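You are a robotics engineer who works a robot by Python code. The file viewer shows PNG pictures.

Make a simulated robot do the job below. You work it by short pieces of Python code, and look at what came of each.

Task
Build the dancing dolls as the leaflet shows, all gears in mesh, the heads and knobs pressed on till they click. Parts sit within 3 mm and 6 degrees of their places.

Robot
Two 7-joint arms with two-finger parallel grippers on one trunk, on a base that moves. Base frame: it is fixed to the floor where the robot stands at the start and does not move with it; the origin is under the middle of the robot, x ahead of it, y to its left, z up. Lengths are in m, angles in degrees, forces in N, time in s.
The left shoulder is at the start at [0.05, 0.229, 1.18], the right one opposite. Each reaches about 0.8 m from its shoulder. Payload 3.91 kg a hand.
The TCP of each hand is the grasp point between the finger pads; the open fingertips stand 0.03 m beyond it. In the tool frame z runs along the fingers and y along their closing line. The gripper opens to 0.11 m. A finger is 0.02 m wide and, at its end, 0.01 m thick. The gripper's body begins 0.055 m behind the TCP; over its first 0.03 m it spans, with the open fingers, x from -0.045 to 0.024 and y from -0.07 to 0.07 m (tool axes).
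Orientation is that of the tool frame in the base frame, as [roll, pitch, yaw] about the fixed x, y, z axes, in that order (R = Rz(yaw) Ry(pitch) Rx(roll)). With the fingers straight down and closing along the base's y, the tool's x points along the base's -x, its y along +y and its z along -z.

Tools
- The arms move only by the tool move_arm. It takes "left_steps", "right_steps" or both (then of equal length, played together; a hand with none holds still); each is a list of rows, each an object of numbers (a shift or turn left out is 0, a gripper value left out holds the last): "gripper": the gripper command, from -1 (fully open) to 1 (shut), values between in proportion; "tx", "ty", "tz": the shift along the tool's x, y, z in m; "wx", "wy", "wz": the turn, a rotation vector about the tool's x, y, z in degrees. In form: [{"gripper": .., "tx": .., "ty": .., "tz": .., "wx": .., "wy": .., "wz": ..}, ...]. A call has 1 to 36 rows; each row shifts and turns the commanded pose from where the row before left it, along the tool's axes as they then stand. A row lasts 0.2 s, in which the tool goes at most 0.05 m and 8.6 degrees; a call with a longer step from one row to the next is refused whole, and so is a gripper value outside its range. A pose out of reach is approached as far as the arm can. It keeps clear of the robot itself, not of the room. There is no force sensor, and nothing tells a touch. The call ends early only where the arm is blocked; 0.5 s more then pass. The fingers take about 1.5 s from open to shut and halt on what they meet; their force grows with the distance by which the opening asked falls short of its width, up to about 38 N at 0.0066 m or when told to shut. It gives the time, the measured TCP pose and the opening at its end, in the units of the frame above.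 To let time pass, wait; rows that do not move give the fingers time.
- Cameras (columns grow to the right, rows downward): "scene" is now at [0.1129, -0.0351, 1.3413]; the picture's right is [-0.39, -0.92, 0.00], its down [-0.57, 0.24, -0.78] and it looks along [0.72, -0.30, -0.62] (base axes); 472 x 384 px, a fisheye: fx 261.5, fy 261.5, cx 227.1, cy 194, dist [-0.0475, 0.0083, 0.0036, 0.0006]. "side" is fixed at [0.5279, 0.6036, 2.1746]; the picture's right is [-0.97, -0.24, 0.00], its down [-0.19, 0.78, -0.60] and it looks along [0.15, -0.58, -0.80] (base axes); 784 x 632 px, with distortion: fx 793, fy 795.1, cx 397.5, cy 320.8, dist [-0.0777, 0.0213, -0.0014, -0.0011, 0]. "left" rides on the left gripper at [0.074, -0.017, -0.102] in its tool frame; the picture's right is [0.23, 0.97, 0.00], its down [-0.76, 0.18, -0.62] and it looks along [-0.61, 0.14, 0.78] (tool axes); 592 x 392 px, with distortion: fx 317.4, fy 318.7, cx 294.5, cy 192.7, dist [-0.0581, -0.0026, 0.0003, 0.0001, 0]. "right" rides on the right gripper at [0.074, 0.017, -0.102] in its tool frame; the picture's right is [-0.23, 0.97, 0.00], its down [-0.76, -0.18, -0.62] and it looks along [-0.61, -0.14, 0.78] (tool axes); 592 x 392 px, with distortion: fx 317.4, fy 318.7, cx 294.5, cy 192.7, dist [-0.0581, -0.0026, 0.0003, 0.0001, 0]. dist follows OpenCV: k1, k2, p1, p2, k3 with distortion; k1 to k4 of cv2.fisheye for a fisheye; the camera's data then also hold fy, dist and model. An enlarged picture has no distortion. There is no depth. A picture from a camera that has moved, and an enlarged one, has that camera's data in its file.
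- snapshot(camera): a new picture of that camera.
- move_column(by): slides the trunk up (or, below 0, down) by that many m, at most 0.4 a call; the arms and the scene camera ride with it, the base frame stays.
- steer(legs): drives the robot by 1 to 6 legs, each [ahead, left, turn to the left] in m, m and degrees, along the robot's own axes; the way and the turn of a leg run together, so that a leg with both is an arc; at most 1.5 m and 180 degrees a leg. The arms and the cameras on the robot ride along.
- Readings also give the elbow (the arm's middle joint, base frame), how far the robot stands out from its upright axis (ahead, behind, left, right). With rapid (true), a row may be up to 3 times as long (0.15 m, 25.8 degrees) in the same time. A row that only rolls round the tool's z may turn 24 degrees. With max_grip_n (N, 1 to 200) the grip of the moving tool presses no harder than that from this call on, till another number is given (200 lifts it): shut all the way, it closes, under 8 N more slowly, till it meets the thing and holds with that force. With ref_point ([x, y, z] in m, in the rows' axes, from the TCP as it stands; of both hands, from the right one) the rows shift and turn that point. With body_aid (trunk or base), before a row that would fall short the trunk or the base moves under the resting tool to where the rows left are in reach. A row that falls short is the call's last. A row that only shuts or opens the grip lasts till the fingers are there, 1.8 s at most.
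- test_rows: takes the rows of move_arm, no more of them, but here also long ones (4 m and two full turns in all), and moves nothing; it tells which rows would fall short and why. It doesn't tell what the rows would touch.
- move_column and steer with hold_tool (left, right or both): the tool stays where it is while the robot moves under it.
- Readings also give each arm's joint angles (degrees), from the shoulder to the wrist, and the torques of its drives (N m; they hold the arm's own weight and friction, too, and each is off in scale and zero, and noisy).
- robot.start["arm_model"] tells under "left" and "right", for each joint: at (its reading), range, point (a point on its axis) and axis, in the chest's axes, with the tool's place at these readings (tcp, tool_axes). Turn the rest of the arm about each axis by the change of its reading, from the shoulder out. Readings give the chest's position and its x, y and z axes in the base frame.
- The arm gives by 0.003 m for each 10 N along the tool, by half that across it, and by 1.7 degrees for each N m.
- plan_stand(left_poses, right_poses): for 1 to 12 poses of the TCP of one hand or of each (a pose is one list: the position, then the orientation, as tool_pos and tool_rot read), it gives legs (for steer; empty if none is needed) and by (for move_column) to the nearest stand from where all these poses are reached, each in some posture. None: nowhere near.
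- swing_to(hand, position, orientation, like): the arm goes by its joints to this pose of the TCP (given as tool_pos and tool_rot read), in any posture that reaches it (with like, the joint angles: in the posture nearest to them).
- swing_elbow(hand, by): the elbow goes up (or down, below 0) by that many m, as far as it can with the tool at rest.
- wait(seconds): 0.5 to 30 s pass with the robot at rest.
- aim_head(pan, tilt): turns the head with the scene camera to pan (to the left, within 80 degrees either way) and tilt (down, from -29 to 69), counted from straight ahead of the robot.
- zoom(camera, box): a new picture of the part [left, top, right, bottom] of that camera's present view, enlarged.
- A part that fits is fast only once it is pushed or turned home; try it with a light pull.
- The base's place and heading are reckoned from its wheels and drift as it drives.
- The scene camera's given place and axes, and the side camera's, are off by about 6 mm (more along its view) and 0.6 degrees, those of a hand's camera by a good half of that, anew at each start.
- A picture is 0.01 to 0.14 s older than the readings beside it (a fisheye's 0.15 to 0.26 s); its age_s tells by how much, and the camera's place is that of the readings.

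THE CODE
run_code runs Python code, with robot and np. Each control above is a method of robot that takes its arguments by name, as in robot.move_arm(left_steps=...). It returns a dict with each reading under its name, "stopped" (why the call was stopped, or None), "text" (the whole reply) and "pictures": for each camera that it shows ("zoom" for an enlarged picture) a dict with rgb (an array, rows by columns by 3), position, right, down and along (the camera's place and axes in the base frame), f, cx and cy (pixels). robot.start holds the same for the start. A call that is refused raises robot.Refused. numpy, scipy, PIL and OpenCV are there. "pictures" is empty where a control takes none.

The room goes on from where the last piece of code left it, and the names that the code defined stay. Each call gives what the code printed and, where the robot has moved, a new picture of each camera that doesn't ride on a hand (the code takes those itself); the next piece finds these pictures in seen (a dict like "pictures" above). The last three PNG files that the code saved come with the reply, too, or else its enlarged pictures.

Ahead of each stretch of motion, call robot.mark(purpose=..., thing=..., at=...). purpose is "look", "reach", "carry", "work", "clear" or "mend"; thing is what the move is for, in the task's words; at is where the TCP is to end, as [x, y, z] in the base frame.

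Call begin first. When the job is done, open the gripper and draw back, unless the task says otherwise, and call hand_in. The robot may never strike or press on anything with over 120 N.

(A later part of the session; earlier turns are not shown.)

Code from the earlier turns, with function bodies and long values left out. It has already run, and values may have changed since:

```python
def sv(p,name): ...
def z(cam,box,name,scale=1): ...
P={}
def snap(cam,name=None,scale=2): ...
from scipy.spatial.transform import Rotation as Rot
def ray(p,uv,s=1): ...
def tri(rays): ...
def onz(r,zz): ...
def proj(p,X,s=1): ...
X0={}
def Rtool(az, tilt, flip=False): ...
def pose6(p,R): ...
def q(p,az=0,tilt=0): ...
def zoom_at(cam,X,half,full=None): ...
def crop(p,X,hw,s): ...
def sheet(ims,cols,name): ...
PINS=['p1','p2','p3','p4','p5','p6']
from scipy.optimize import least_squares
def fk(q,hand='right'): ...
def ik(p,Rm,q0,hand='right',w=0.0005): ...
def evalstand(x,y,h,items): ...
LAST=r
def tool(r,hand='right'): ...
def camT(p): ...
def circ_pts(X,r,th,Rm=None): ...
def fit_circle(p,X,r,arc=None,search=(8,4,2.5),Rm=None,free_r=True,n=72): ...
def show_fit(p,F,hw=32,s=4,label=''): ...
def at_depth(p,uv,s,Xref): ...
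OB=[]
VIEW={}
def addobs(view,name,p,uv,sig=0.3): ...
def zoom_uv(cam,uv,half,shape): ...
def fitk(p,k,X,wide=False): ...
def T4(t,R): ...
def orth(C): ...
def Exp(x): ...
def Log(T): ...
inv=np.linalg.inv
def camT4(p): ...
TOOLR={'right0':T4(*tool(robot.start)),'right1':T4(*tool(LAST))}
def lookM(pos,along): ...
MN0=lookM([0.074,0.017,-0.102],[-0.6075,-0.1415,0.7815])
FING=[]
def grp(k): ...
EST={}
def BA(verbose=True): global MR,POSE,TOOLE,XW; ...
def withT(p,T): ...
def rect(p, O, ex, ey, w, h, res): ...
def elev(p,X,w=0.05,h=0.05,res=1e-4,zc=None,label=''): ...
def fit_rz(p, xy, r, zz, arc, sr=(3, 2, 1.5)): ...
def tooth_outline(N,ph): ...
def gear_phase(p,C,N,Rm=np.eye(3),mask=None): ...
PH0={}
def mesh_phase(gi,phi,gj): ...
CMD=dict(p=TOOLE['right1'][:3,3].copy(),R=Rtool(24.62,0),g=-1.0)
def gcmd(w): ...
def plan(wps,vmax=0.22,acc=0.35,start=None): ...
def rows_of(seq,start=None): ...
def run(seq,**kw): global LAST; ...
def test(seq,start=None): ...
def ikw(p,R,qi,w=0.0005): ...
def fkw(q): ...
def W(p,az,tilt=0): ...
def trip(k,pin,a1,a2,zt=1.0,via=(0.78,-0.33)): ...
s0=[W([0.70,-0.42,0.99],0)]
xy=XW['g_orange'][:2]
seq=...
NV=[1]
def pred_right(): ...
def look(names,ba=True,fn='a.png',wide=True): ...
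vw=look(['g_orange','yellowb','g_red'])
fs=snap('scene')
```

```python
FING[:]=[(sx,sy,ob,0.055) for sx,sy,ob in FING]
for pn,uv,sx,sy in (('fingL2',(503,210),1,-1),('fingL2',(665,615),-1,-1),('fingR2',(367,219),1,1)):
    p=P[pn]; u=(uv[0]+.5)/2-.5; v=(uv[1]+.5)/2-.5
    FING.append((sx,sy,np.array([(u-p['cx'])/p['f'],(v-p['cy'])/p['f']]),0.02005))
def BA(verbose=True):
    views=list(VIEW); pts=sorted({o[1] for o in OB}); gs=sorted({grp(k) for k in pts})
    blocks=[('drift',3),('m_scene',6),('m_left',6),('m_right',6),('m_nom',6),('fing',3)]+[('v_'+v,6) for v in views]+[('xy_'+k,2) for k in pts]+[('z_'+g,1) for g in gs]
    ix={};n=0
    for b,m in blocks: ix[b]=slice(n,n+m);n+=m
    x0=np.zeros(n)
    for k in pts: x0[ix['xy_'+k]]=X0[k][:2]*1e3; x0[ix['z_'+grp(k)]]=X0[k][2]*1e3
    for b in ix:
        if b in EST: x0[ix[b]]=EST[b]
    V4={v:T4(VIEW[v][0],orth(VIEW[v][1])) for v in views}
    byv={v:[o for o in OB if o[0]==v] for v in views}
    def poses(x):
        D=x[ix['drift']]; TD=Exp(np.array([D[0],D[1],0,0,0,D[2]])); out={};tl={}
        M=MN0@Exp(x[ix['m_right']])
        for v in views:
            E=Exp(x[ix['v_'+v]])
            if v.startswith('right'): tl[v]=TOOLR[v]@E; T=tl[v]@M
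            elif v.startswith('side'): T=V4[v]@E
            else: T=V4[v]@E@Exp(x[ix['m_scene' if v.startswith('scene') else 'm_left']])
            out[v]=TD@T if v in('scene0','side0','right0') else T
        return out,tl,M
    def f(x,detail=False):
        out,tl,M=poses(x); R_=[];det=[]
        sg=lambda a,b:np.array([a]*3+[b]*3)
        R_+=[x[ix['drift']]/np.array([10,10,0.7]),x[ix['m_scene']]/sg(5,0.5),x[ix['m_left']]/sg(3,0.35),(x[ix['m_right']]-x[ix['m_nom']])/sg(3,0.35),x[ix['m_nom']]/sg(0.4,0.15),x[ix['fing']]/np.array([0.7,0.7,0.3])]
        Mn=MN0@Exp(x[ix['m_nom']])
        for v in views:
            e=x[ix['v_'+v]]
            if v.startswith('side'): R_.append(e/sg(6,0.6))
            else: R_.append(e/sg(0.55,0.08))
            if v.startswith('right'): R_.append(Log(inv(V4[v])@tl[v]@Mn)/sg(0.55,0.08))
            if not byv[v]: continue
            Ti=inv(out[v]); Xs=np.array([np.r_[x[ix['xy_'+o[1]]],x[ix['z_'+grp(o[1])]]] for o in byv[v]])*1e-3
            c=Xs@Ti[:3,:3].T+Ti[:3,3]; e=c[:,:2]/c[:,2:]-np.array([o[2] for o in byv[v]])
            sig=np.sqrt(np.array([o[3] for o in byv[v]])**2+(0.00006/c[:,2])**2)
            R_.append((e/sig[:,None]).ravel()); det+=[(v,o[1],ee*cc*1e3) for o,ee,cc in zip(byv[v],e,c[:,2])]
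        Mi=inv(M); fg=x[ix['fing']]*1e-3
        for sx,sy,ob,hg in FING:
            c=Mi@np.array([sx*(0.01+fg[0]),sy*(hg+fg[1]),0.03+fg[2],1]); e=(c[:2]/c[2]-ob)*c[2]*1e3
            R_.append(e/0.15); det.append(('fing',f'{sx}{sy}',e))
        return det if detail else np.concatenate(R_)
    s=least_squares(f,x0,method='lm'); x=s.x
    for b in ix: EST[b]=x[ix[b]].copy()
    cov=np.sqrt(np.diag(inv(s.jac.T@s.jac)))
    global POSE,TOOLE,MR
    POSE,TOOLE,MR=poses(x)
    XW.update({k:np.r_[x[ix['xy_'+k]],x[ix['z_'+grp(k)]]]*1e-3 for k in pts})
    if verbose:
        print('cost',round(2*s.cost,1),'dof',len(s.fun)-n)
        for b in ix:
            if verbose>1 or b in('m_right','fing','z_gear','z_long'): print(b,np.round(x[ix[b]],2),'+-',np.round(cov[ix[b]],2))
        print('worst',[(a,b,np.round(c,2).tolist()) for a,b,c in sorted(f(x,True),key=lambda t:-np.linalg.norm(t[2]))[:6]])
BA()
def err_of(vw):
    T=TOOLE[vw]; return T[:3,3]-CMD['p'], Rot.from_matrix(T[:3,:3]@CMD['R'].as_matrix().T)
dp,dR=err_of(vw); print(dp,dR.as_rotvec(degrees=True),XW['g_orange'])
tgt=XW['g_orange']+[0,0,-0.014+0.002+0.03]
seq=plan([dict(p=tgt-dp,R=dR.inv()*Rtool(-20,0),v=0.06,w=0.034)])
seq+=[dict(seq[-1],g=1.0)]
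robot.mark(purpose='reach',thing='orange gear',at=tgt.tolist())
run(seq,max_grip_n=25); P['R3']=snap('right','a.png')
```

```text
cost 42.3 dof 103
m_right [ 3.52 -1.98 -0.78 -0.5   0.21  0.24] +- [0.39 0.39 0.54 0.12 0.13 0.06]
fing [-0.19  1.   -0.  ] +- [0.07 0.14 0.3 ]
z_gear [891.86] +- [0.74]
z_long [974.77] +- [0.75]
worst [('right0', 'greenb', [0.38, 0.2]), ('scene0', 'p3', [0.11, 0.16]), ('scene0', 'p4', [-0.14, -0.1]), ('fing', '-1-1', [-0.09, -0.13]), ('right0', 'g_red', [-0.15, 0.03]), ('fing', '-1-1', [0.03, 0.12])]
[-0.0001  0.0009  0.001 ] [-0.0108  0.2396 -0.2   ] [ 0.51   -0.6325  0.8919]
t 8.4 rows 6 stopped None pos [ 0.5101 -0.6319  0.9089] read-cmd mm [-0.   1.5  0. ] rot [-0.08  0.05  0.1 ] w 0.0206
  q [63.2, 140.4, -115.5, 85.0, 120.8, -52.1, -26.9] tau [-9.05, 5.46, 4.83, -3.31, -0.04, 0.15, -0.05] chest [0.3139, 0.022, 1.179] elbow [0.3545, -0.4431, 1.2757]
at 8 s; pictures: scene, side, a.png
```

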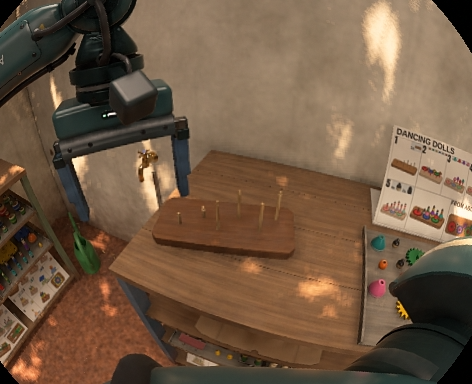

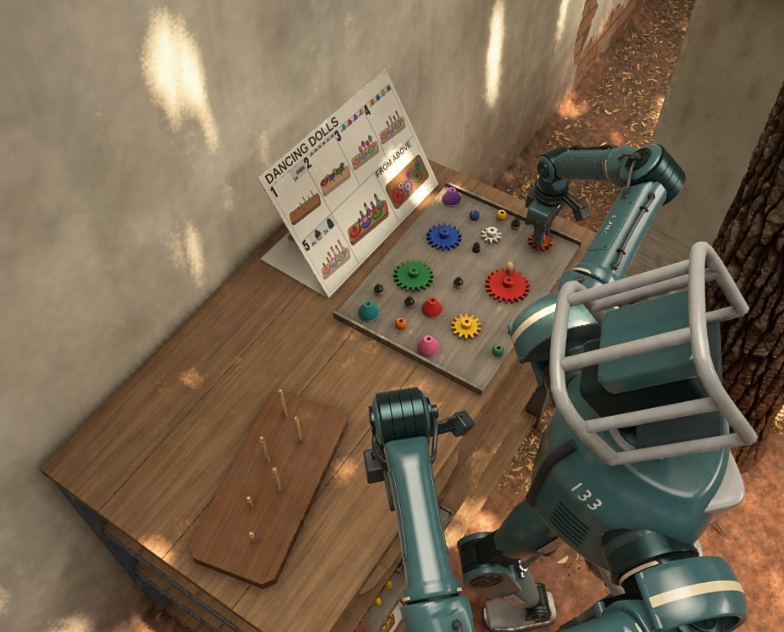

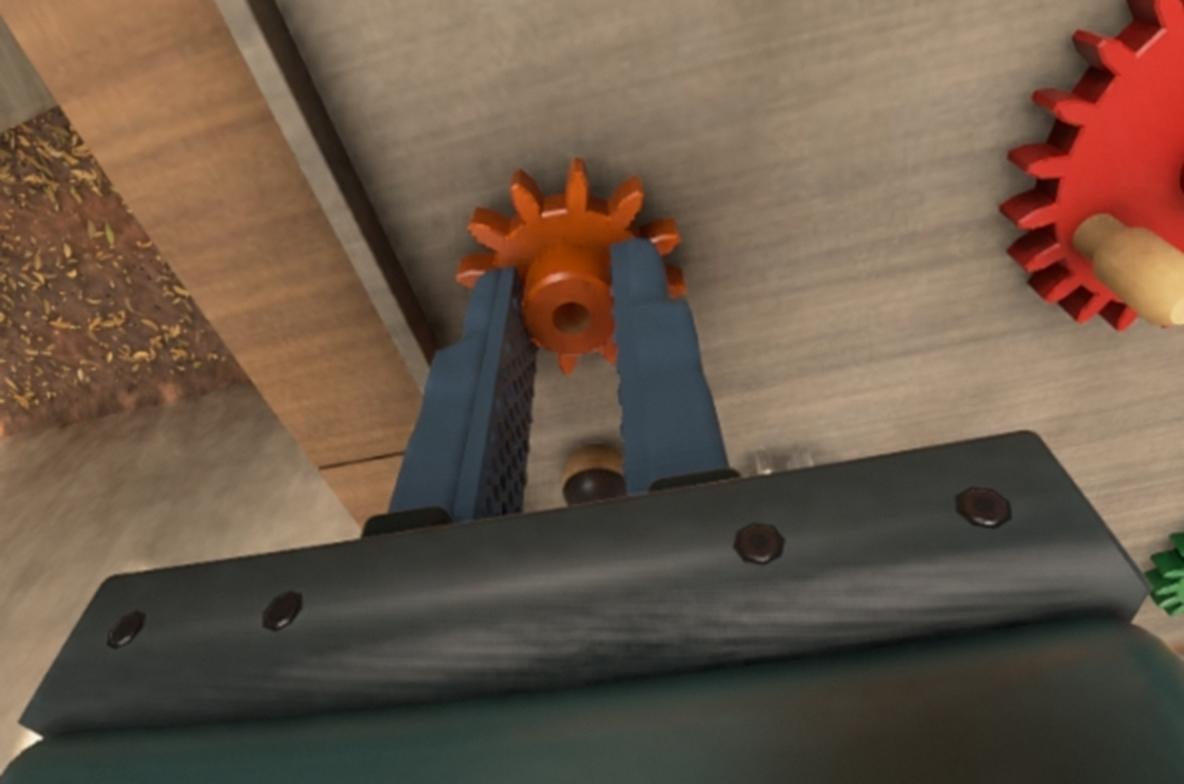

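```python
FLIP=np.diag([-1,1,-1.])   # part axes (z up) in the tool frame for an upright tool
def hold_meas(k,zt,r=None,Rm=FLIP,x0=0.0,fn='b.png',arc=None):
    """centre of the held part's top hole in the tool frame, given its height zt there"""
    r=r or (0.0043 if k.startswith('g_') else 0.0044)
    full=snap('right'); X=np.array([x0,0,zt]); p=withT(zoom_uv('right',proj(withT(full,MR),X)[0],50,full['rgb'].shape),MR)
    F=fit_circle(p,X,r,search=(20,8,4,3),Rm=Rm,arc=arc); F=fit_circle(p,F['X'],r,search=(5,3,2.5),Rm=Rm,arc=arc)
    o,d=ray(p,F['uv']); Xz=onz((o,d),zt); Xr=o+d*np.linalg.norm(F['X']-o)*r/F['r']
    show_fit(p,F,130,2.5,k).save(fn)
    print(k,'in hand: by height',np.round(Xz*1e3,2),'by size',np.round(Xr*1e3,2),'rms',round(F['rms'],2))
    return Xz,Xr,(o,d)
_,Tt=pred_right(); print(Tt[:3,3]-CMD['p'],Tt[:3,3]-tgt, Rot.from_matrix(Tt[:3,:3]@Rtool(-20,0).as_matrix().T).as_rotvec(degrees=True))
zt=Tt[2,3]-XW['g_orange'][2]
Xz,Xr,_=hold_meas('g_orange',zt)
p=withT(robot.zoom(camera='right',box=[215,70,365,190])['pictures']['zoom'],MR)
print('phase in hand',gear_phase(p,Xz+[0,0,0.014],12,FLIP),'expected',(PH0['g_orange']+20)%30)
sv(p,'a.png')
xy=XW['g_orange'][:2]; pn=XW['p6']
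def carry_seq(pin,R,zend,via=(0.78,-0.36),zup=0.985,zhi=None,off=np.zeros(3)):
    pn=XW[pin]+off; zhi=zhi or zend+0.022
    return plan([dict(p=[*CMD['p'][:2],zup],blend=0.055),dict(p=[*via,zhi],blend=0.16),dict(p=[*pn[:2],zhi],R=R,blend=0.018),dict(p=[*pn[:2],zend],v=0.08)])
zend=pn[2]+0.001+0.008+0.024+zt
seq=carry_seq('p6',Rtool(9.3,0),zend); test(seq); print(zend)
print(np.array([q_['p'] for q_ in seq]))
```

```text
[ 0.0007  0.0019 -0.0004] [ 0.0008  0.001  -0.0014] [ 0.0186 -0.202   0.2989]
g_orange in hand: by height [ 1.11  0.15 16.61] by size [ 0.71  0.03 17.26] rms 0.09
phase in hand (np.float64(13.5), np.float64(1.845544990368957)) expected 13.0
23 every row is in reach
1.024382753623991
[[ 0.5101 -0.6334  0.9153]
 [ 0.5102 -0.6334  0.9346]
 [ 0.5154 -0.6281  0.9645]
 [ 0.5312 -0.6121  0.9862]
 [ 0.5583 -0.5846  0.996 ]
 [ 0.5875 -0.555   1.0026]
 [ 0.6168 -0.5253  1.0093]
 [ 0.6461 -0.4957  1.0159]
 [ 0.6753 -0.466   1.0226]
 [ 0.7036 -0.4354  1.0286]
 [ 0.7306 -0.4034  1.0338]
 [ 0.7561 -0.3701  1.0382]
 [ 0.78   -0.3355  1.0416]
 [ 0.8023 -0.2998  1.0441]
 [ 0.8229 -0.2631  1.0457]
 [ 0.8419 -0.2254  1.0463]
 [ 0.8596 -0.1871  1.0464]
 [ 0.8772 -0.1489  1.0464]
 [ 0.8925 -0.1156  1.0464]
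 [ 0.904  -0.0906  1.0464]
 [ 0.9113 -0.0748  1.0413]
 [ 0.9129 -0.0712  1.0289]
 [ 0.9129 -0.0712  1.0244]]
at 8 s; pictures: scene, side, b.png, a.png
```

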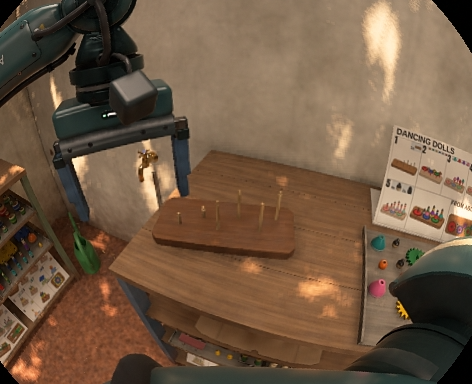

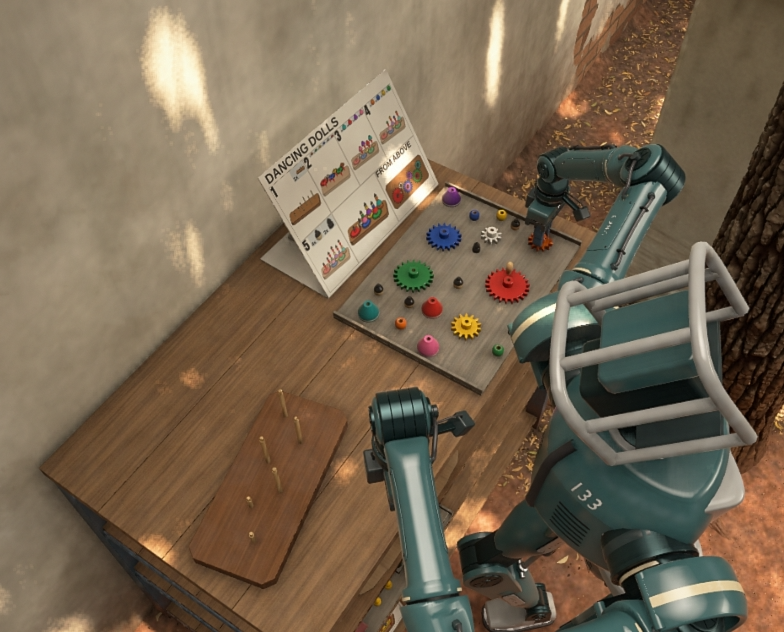

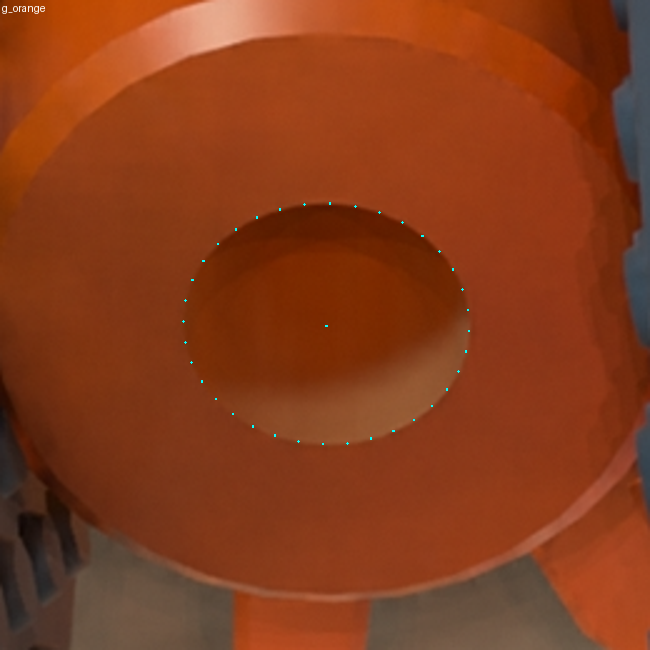

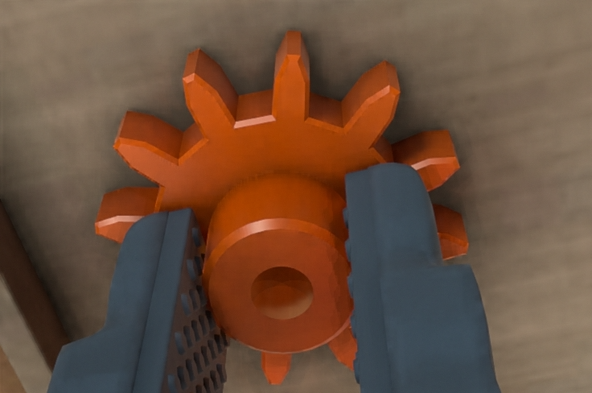

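```python
HOLD=dict(k='g_orange',X=np.array([0.85,0.05,17.0])*1e-3)
robot.mark(purpose='carry',thing='orange gear',at=[float(pn[0]),float(pn[1]),0.93])
run(seq); P['R4']=snap('right','a.png')
p=z('scene',[235,140,325,230],'b.png',2)
p=z('side',[225,320,365,450],'c.png',1.3)
```

```text
t 13.4 rows 23 stopped None pos [ 0.9131 -0.0704  1.0258] read-cmd mm [0.2 0.8 1.4] rot [ 0.17  0.23 -0.2 ] w 0.0206
  q [-48.3, 139.7, 29.4, 86.9, 125.9, -65.8, 37.2] tau [12.13, 4.07, 5.37, -4.06, 0.06, 0.12, -0.07] chest [0.3139, 0.022, 1.1789] elbow [0.713, -0.2605, 1.3274]
4.84 times; it has an f, cx and cy of its own
4.88 times; it has an f, cx and cy of its own
at 13 s; pictures: scene, side, a.png, b.png, c.png
```

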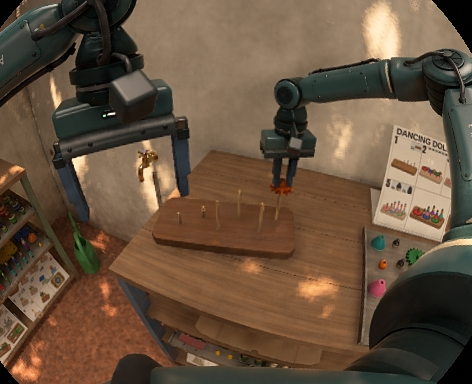

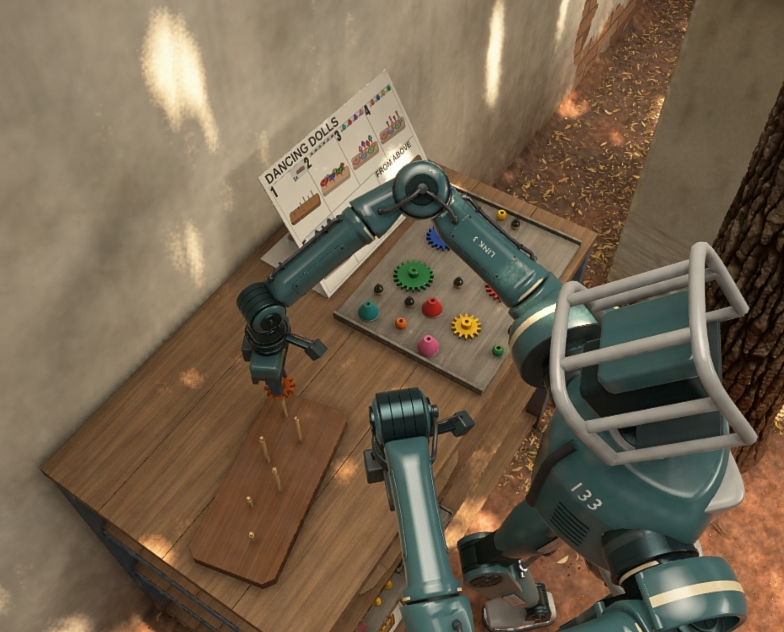

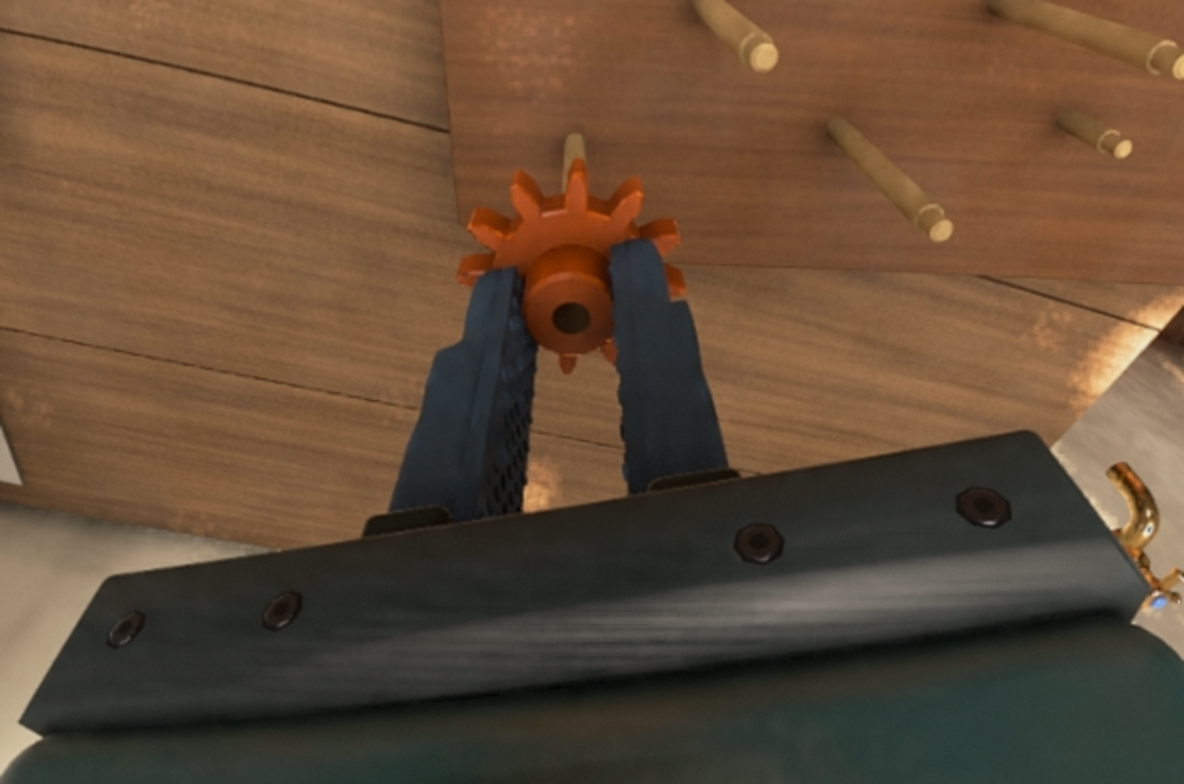

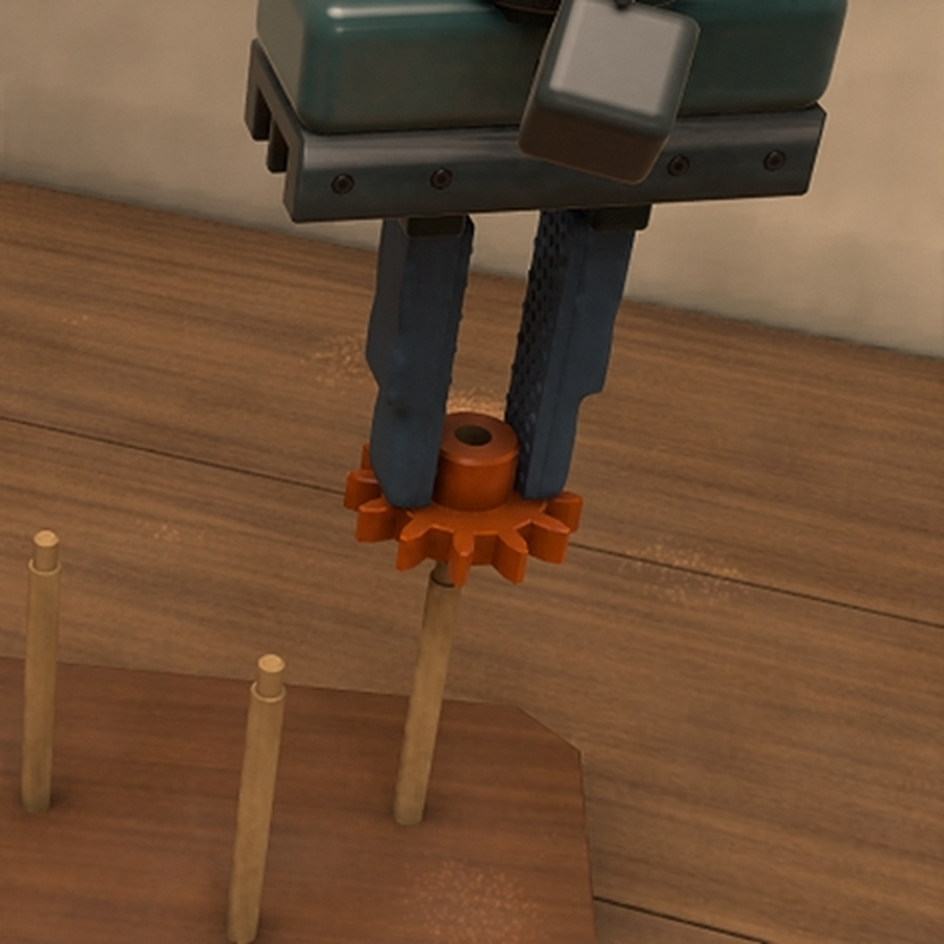

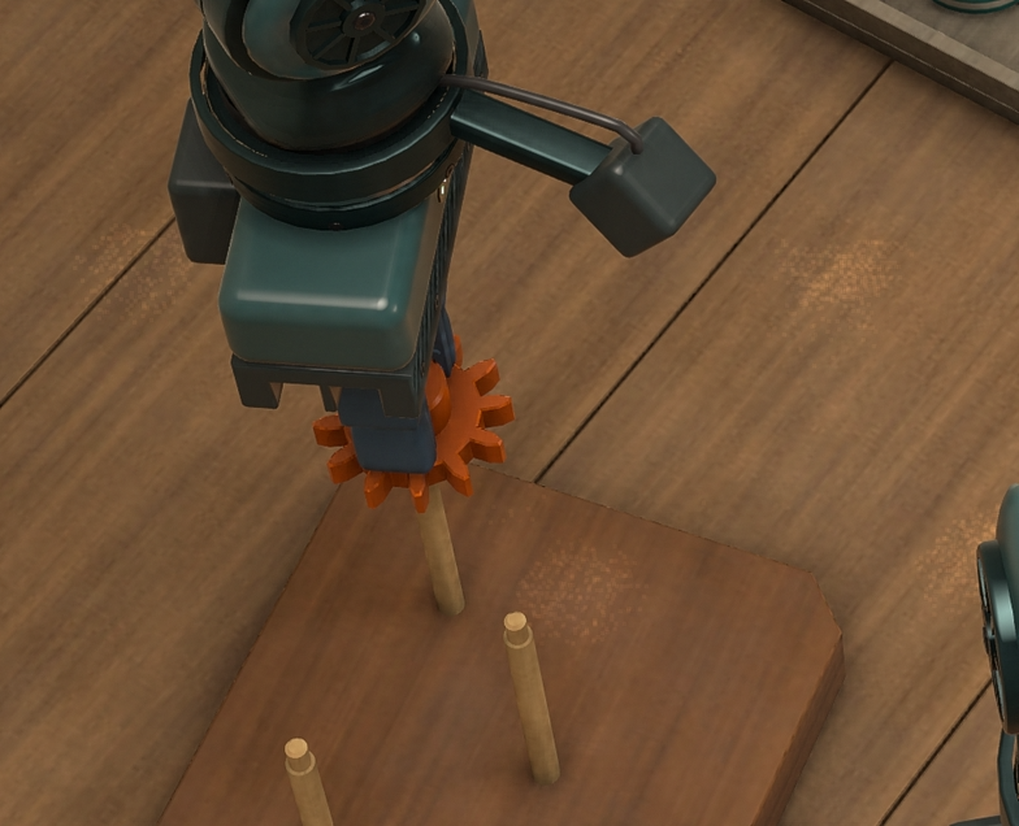

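```python
vw=look(['p5','p4','p2'])
Xz,Xr,hr=hold_meas('g_orange',0.0170)
Tt=TOOLE[vw]; dp,dR=err_of(vw); print('tool-cmd',dp*1e3,dR.as_rotvec(degrees=True),'tilt',Rot.from_matrix(Tt[:3,:3]@Rtool(9.3,0).as_matrix().T).as_rotvec(degrees=True))
for X in (Xz,Xr): print('hole top - pin',((Tt@np.r_[X,1])[:3]-XW['p6'])*1e3)
def pnp(T0,obs,sp=1.0,sr=0.15):
    # obs: (world point, normalised image point, sigma)
    def f(x):
        Ti=inv(T0@Exp(x)); R_=[x/np.array([sp]*3+[sr]*3)]
        for X,ob,sg in obs:
            c=Ti@np.r_[X,1]; R_.append((c[:2]/c[2]-ob)/np.hypot(sg,0.00006/c[2]))
        return np.concatenate(R_)
    s=least_squares(f,np.zeros(6)); return T0@Exp(s.x),s
def nrm_uv(p,uv): return np.array([(uv[0]-p['cx'])/p['f'],(uv[1]-p['cy'])/p['f']])
def scene_pose(names):
    fs=snap('scene'); T0=POSE['scene1']; obs=[]
    for k in names:
        p=zoom_uv('scene',proj(withT(fs,T0),XW[k])[0],32,fs['rgb'].shape); F=fitk(withT(p,T0),k,XW[k],True); obs.append((XW[k],nrm_uv(p,F['uv']),0.2/p['f']))
    T,s=pnp(T0,obs); print('scene shift',np.round(s.x,2),'res',np.round(s.fun[6:],1)); return fs,T
fs,Ts=scene_pose(['p1','p2','p3','p4','p5'])
Xh=(Tt@np.r_[Xz,1])[:3]
p=withT(zoom_uv('scene',proj(withT(fs,Ts),Xh)[0],32,fs['rgb'].shape),Ts); F=fitk(p,'g_orange',Xh,True); print('scene: hole off prediction',(F['X']-Xh)*1e3)
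Tc=Tt@MR; o,d=hr; X,e=tri([ray(p,F['uv']),((Tt@np.r_[o,1])[:3],Tt[:3,:3]@d)]); print('triangulated - pin',(X-XW['p6'])*1e3,e, 'in tool',(inv(Tt)@np.r_[X,1])[:3]*1e3)
show_fit(p,F,40,5).save('c.png')
```

```text
cost 55.8 dof 115
m_right [ 3.15 -2.15 -0.8  -0.56  0.33  0.28] +- [0.25 0.32 0.53 0.09 0.08 0.05]
fing [-0.18  0.99  0.01] +- [0.07 0.14 0.3 ]
z_gear [891.74] +- [0.7]
z_long [974.67] +- [0.7]
worst [('right0', 'greenb', [0.33, 0.17]), ('scene0', 'p4', [-0.17, -0.1]), ('scene0', 'p3', [0.1, 0.16]), ('right0', 'g_red', [-0.12, 0.12]), ('fing', '-1-1', [-0.07, -0.13]), ('fing', '-1-1', [0.01, 0.13])]
g_orange in hand: by height [ 0.86  0.02 17.  ] by size [ 0.65 -0.04 17.33] rms 0.07
tool-cmd [0.6206 1.0372 0.5351] [ 0.1502  0.2639 -0.2285] tilt [ 0.1502  0.2639 -0.2285]
hole top - pin [-0.7941  0.0471 33.2482]
hole top - pin [-0.5825  0.0243 32.9193]
scene shift [-0.16  0.19  1.68 -0.03  0.   -0.02] res [ 0.6 -0.1 -0.5  0.1  0.3  0.1  0.1  0.  -0.5 -0.1]
scene: hole off prediction [ 0.5914 -0.8064  0.7269]
triangulated - pin [-2.3695 -0.0187 35.551 ] [0.00024149262966161397, 0.00024149262966153306] in tool [ 2.4352  0.209  14.7044]
at 13 s; pictures: a.png, b.png, c.png
```

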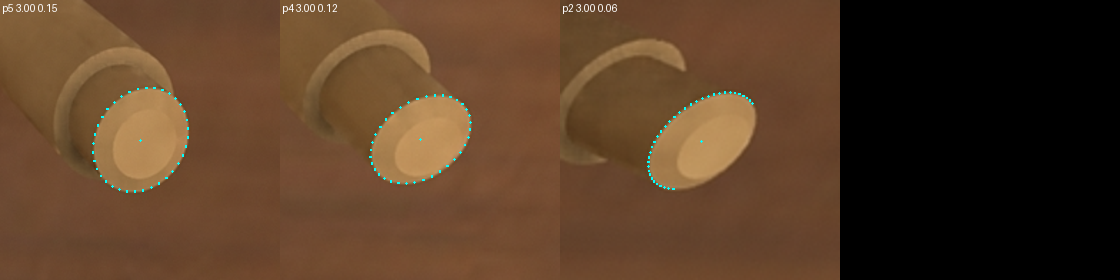

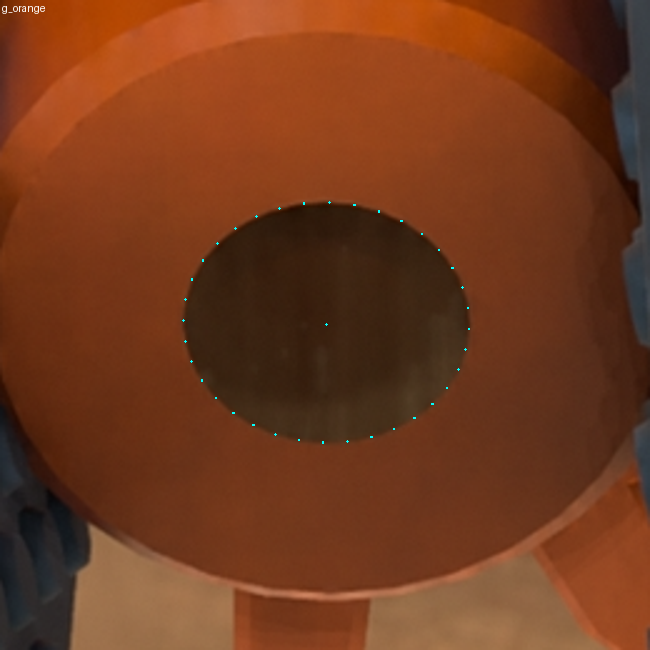

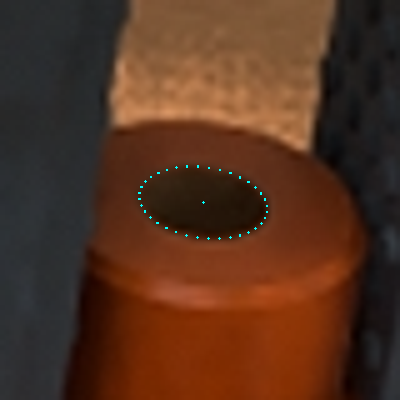

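```python
def scene_hole(k,Xh,Ts,fs):
    p=withT(zoom_uv('scene',proj(withT(fs,Ts),Xh)[0],32,fs['rgb'].shape),Ts); F=fitk(p,k,Xh,True); print('age',p['age_s'],'scene: hole off prediction',np.round((F['X']-Xh)*1e3,2),'uv',F['uv']); return ray(p,F['uv'])
_=scene_hole('g_orange',Xh,Ts,fs)
r=robot.wait(seconds=0.5); print(r['time'],r['right_tool_pos'],r['right_tool_rot'],r['chest position']); LAST=r
fs,Ts=scene_pose(['p1','p2','p3','p4','p5'])
_=scene_hole('g_orange',Xh,Ts,fs)
old=[o for o in OB if o[0]==vw]
vw2=look(['p5','p4','p2'],ba=False)
for a,b in zip(old,[o for o in OB if o[0]==vw2]): print(a[1],(b[2]-a[2])*1e3)
```

```text
age 0.205 scene: hole off prediction [ 0.59 -0.8   0.73] uv [224.2213 237.0889]
13.9 [0.9131, -0.0706, 1.0259] [179.8, -0.2, -170.9] [0.3139, 0.022, 1.1789]
scene shift [-0.21  0.18  1.51 -0.03 -0.   -0.03] res [ 0.5 -0.1 -0.3  0.1  0.2  0.1 -0.1  0.1 -0.3 -0.1]
age 0.217 scene: hole off prediction [ 0.16 -0.07  0.2 ] uv [222.2184 239.2146]
p5 [-0.3932 -0.5748]
p4 [-0.3722 -0.5934]
p2 [-0.5856 -0.5363]
at 14 s; pictures: scene, side, a.png
```

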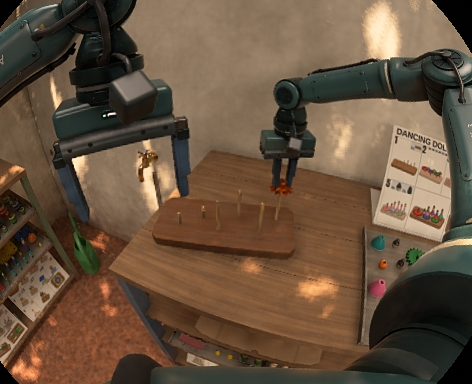

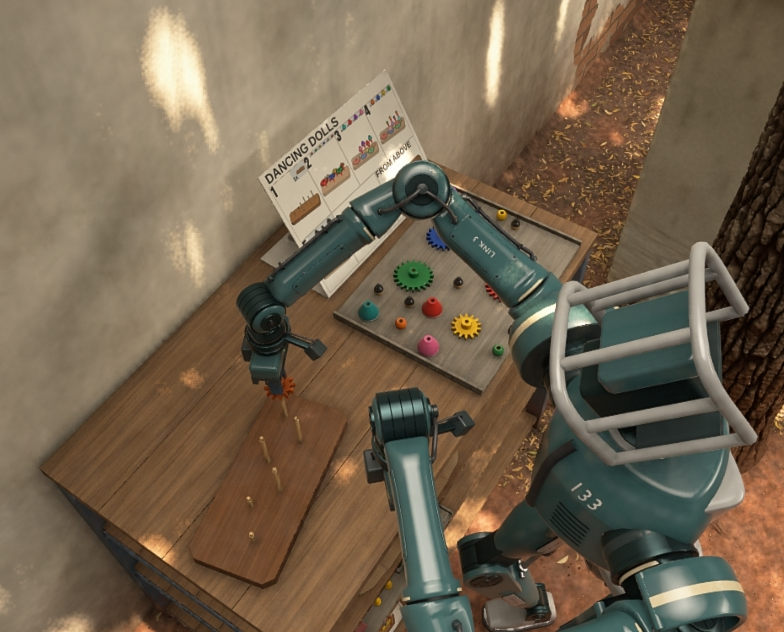

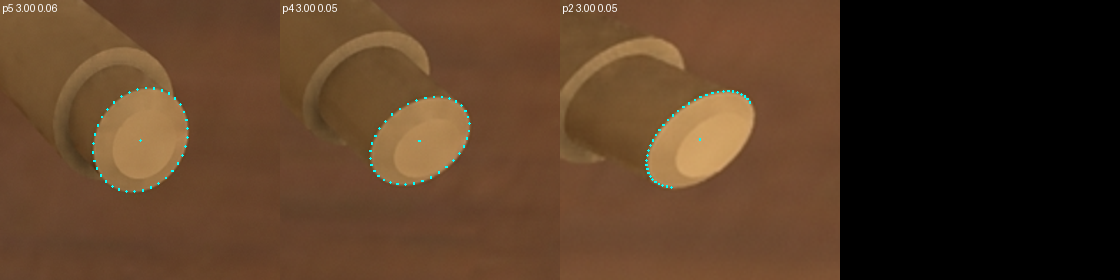

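```python
def drop_view(v):
    OB[:]=[o for o in OB if o[0]!=v]; VIEW.pop(v,None); TOOLR.pop(v,None)
drop_view(vw); BA(False); vw=vw2
def locate(names,fn='a.png',quiet=False):
    """tool pose from the hand camera's view of known points (no refit of the map)"""
    full,Tt=pred_right(); Tc=Tt@MR; fl=withT(full,Tc); obs=[];ims=[];used=[]
    for k in names:
        uv=proj(fl,XW[k])[0]
        if not(12<uv[0]<580 and 10<uv[1]<215-0.16*(uv[0]-510)): continue
        p=zoom_uv('right',uv,60,full['rgb'].shape); q_=withT(p,Tc)
        F=fitk(q_,k,XW[k],True); F=fitk(q_,k,F['X']); mm=p['f']/((XW[k]-q_['position'])@q_['along'])*1e-3
        hw=int(8*mm); ims.append(show_fit(p,F,hw,110/hw,f"{k} {F['rms']:.2f}"))
        if F['rms']<0.35: obs.append((XW[k],nrm_uv(p,F['uv']),0.5/p['f'])); used.append(k)
    if fn and ims: sheet(ims,5,fn)
    def f(x):
        Ti=inv(Tt@Exp(x)@MR); R_=[x/np.array([0.45]*3+[0.06]*3)]
        for X,ob,sg in obs:
            c=Ti@np.r_[X,1]; R_.append((c[:2]/c[2]-ob)/np.hypot(sg,0.00006/c[2]))
        return np.concatenate(R_)
    s=least_squares(f,np.zeros(6)); T=Tt@Exp(s.x)
    if not quiet: print('locate',used,'shift',np.round(s.x,2),'res',np.round(s.fun[6:],1),'\n  tool-cmd',np.round((T[:3,3]-CMD['p'])*1e3,2),'rot-cmd',np.round(Rot.from_matrix(T[:3,:3]@CMD['R'].as_matrix().T).as_rotvec(degrees=True),2))
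    return T
Tt=TOOLE[vw]; HOLD['X']=np.array([0.75,0.0,17.15])*1e-3; HOLD['h']=0.024
def axis_off(Tt,pin):
    top=(Tt@np.r_[HOLD['X'],1])[:3]; bot=(Tt@np.r_[HOLD['X']+HOLD.get('ax',np.array([0,0,1.]))*HOLD['h'],1])[:3]
    print('  top - pin',np.round((top-XW[pin])*1e3,2),'bottom - pin',np.round((bot-XW[pin])*1e3,2)); return top-XW[pin],bot-XW[pin]
top,bot=axis_off(Tt,'p6')
dp,dR=err_of(vw)
Rc=Rot.from_rotvec(-0.5*dR.as_rotvec())*CMD['R']
def cmd_for(Tt,pin,zb,Rc=None):
    """commanded position that puts the held part's bottom on the pin's axis, zb above the pin's reference height"""
    Rc=CMD['R'] if Rc is None else Rc
    Ra=(Rc*CMD['R'].inv()).as_matrix()@Tt[:3,:3]
    b=Tt[:3,3]+Ra@(HOLD['X']+HOLD.get('ax',np.array([0,0,1.]))*HOLD['h'])
    return CMD['p']+XW[pin]+[0,0,zb]-b
a=cmd_for(Tt,'p6',0.004,Rc); b=cmd_for(Tt,'p6',-0.005,Rc); print(a-CMD['p'])
seq=plan([dict(p=a,R=Rc,v=0.025,blend=0.002),dict(p=b,v=0.025)]); seq+=[seq[-1]]
run(seq); Tt=locate(PINS[:5]); _=axis_off(Tt,'p6'); _=hold_meas('g_orange',HOLD['X'][2])
```

```text
top - pin [-0.62  0.06 33.19] bottom - pin [-0.73  0.12  9.19]
[ 0.0006 -0.0001 -0.0052]
t 15.0 rows 5 stopped None pos [ 0.9143 -0.0723  1.0108] read-cmd mm [ 0.8 -1.1  0.6] rot [ 0.32 -0.13  0.08] w 0.0206
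  q [-49.5, 139.4, 29.0, 87.5, 124.7, -63.6, 37.2] tau [12.61, 3.03, 4.73, -3.35, -0.13, 0.02, -0.03] chest [0.3139, 0.022, 1.1789] elbow [0.713, -0.2596, 1.3233]
locate ['p2', 'p4', 'p5'] shift [-0.31 -0.09  0.31  0.05  0.03 -0.01] res [-0.4 -0.7 -0.1  0.5  0.3  0.1] 
  tool-cmd [ 0.65 -0.48  1.08] rot-cmd [ 0.34 -0.11  0.16]
  top - pin [ 0.2  -1.38 19.44] bottom - pin [ 0.3  -1.28 -4.56]
g_orange in hand: by height [ 0.76 -0.   17.15] by size [ 0.63 -0.04 17.36] rms 0.06
at 15 s; pictures: scene, side, a.png, b.png
```

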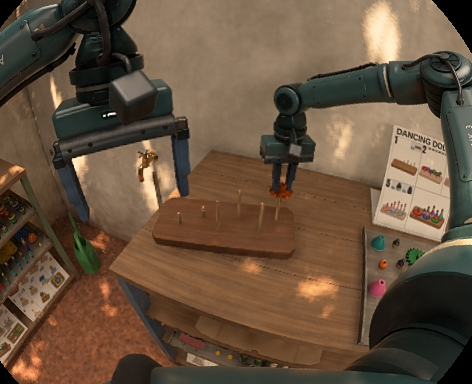

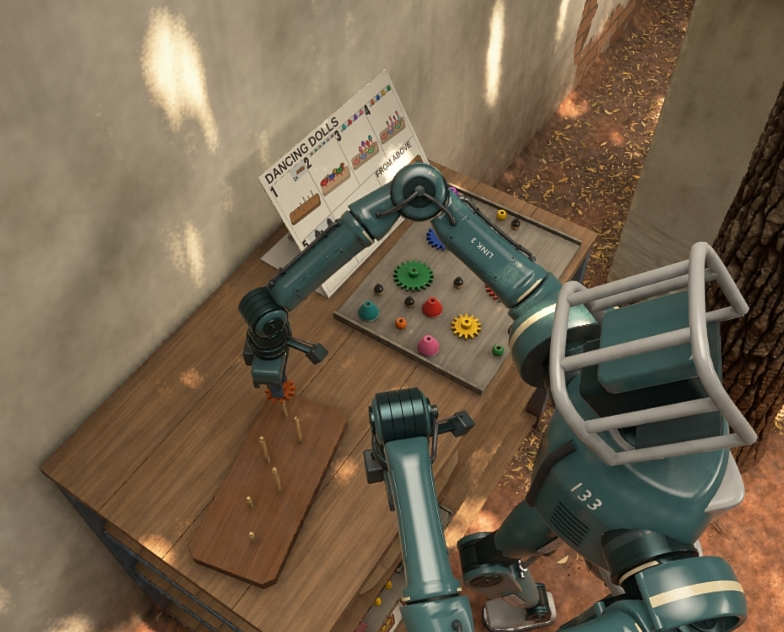

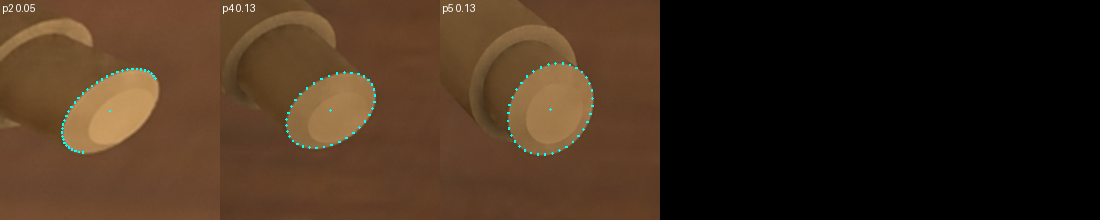

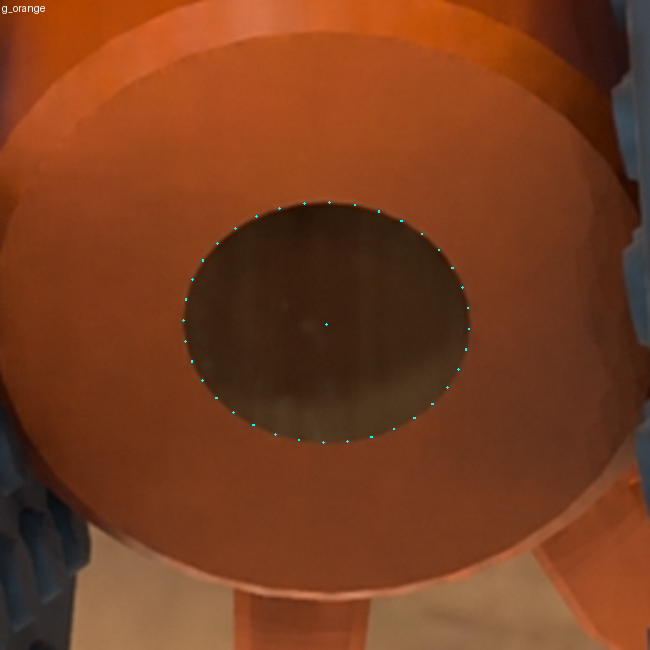

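```python
a=cmd_for(Tt,'p6',-0.0068); b=cmd_for(Tt,'p6',-0.013); print(a-CMD['p'])
seq=plan([dict(p=a,v=0.008),dict(p=b,v=0.012)]); seq+=[seq[-1]]
run(seq); Tt=locate(PINS[:5]); _=axis_off(Tt,'p6'); _=hold_meas('g_orange',HOLD['X'][2])
```

```text
[-0.0003  0.0013 -0.0022]
t 16.6 rows 6 stopped None pos [ 0.9121 -0.0705  1.0031] read-cmd mm [-1.1 -0.5  1.3] rot [ 0.23 -0.14  0.08] w 0.0206
  q [-50.6, 139.7, 28.9, 87.5, 124.4, -62.6, 37.5] tau [12.39, 3.2, 5.1, -3.54, 0.01, 0.14, 0.01] chest [0.3139, 0.0219, 1.1788] elbow [0.714, -0.2587, 1.3222]
locate ['p4', 'p5'] shift [-0.86 -0.12  0.26  0.02  0.    0.01] res [-0.2 -0.4  0.2  0.6] 
  tool-cmd [ 0.77 -0.27  1.01] rot-cmd [ 0.27 -0.12  0.12]
  top - pin [ 0.02  0.08 10.93] bottom - pin [  0.13   0.17 -13.07]
g_orange in hand: by height [ 0.76 -0.01 17.15] by size [ 0.64 -0.04 17.34] rms 0.07
at 17 s; pictures: scene, side, a.png, b.png
```

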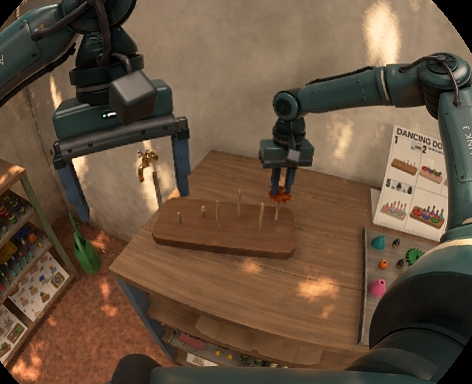

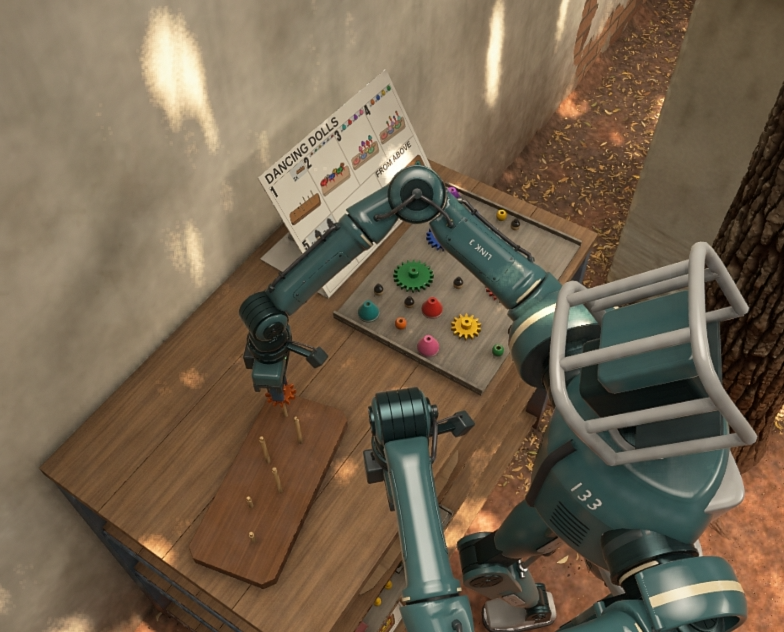

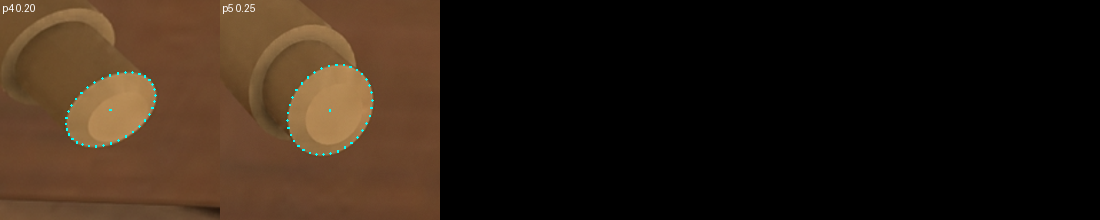

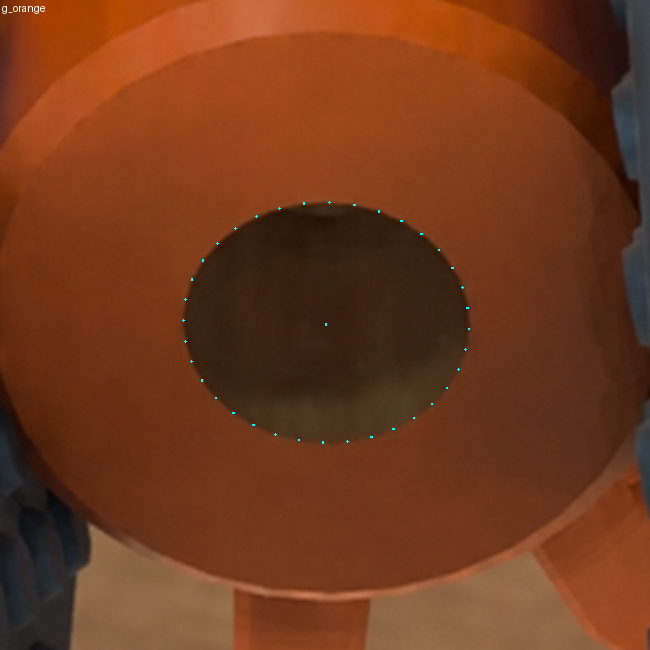

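```python
b=cmd_for(Tt,'p6',-0.0858)
seq=plan([dict(p=b+[0,0,0.008],v=0.06),dict(p=b,v=0.025)]); test(seq)
run(seq); P['R5']=snap('right','a.png')
p=z('scene',[235,165,315,245],'b.png',2)
_,Tt=pred_right(); _=axis_off(Tt,'p6')
```

```text
8 every row is in reach
t 18.5 rows 8 stopped None pos [ 0.9143 -0.0715  0.9306] read-cmd mm [ 1.2 -1.4  1.6] rot [ 0.21 -0.05  0.08] w 0.0206
  q [-59.8, 140.5, 28.3, 86.4, 121.5, -54.0, 38.7] tau [12.88, 2.95, 4.8, -3.51, -0.04, 0.1, -0.08] chest [0.314, 0.022, 1.1789] elbow [0.7341, -0.2432, 1.2875]
5.53 times; it has an f, cx and cy of its own
  top - pin [ -0.32  -0.78 -61.58] bottom - pin [ -0.25  -0.71 -85.58]
at 19 s; pictures: scene, side, a.png, b.png
```

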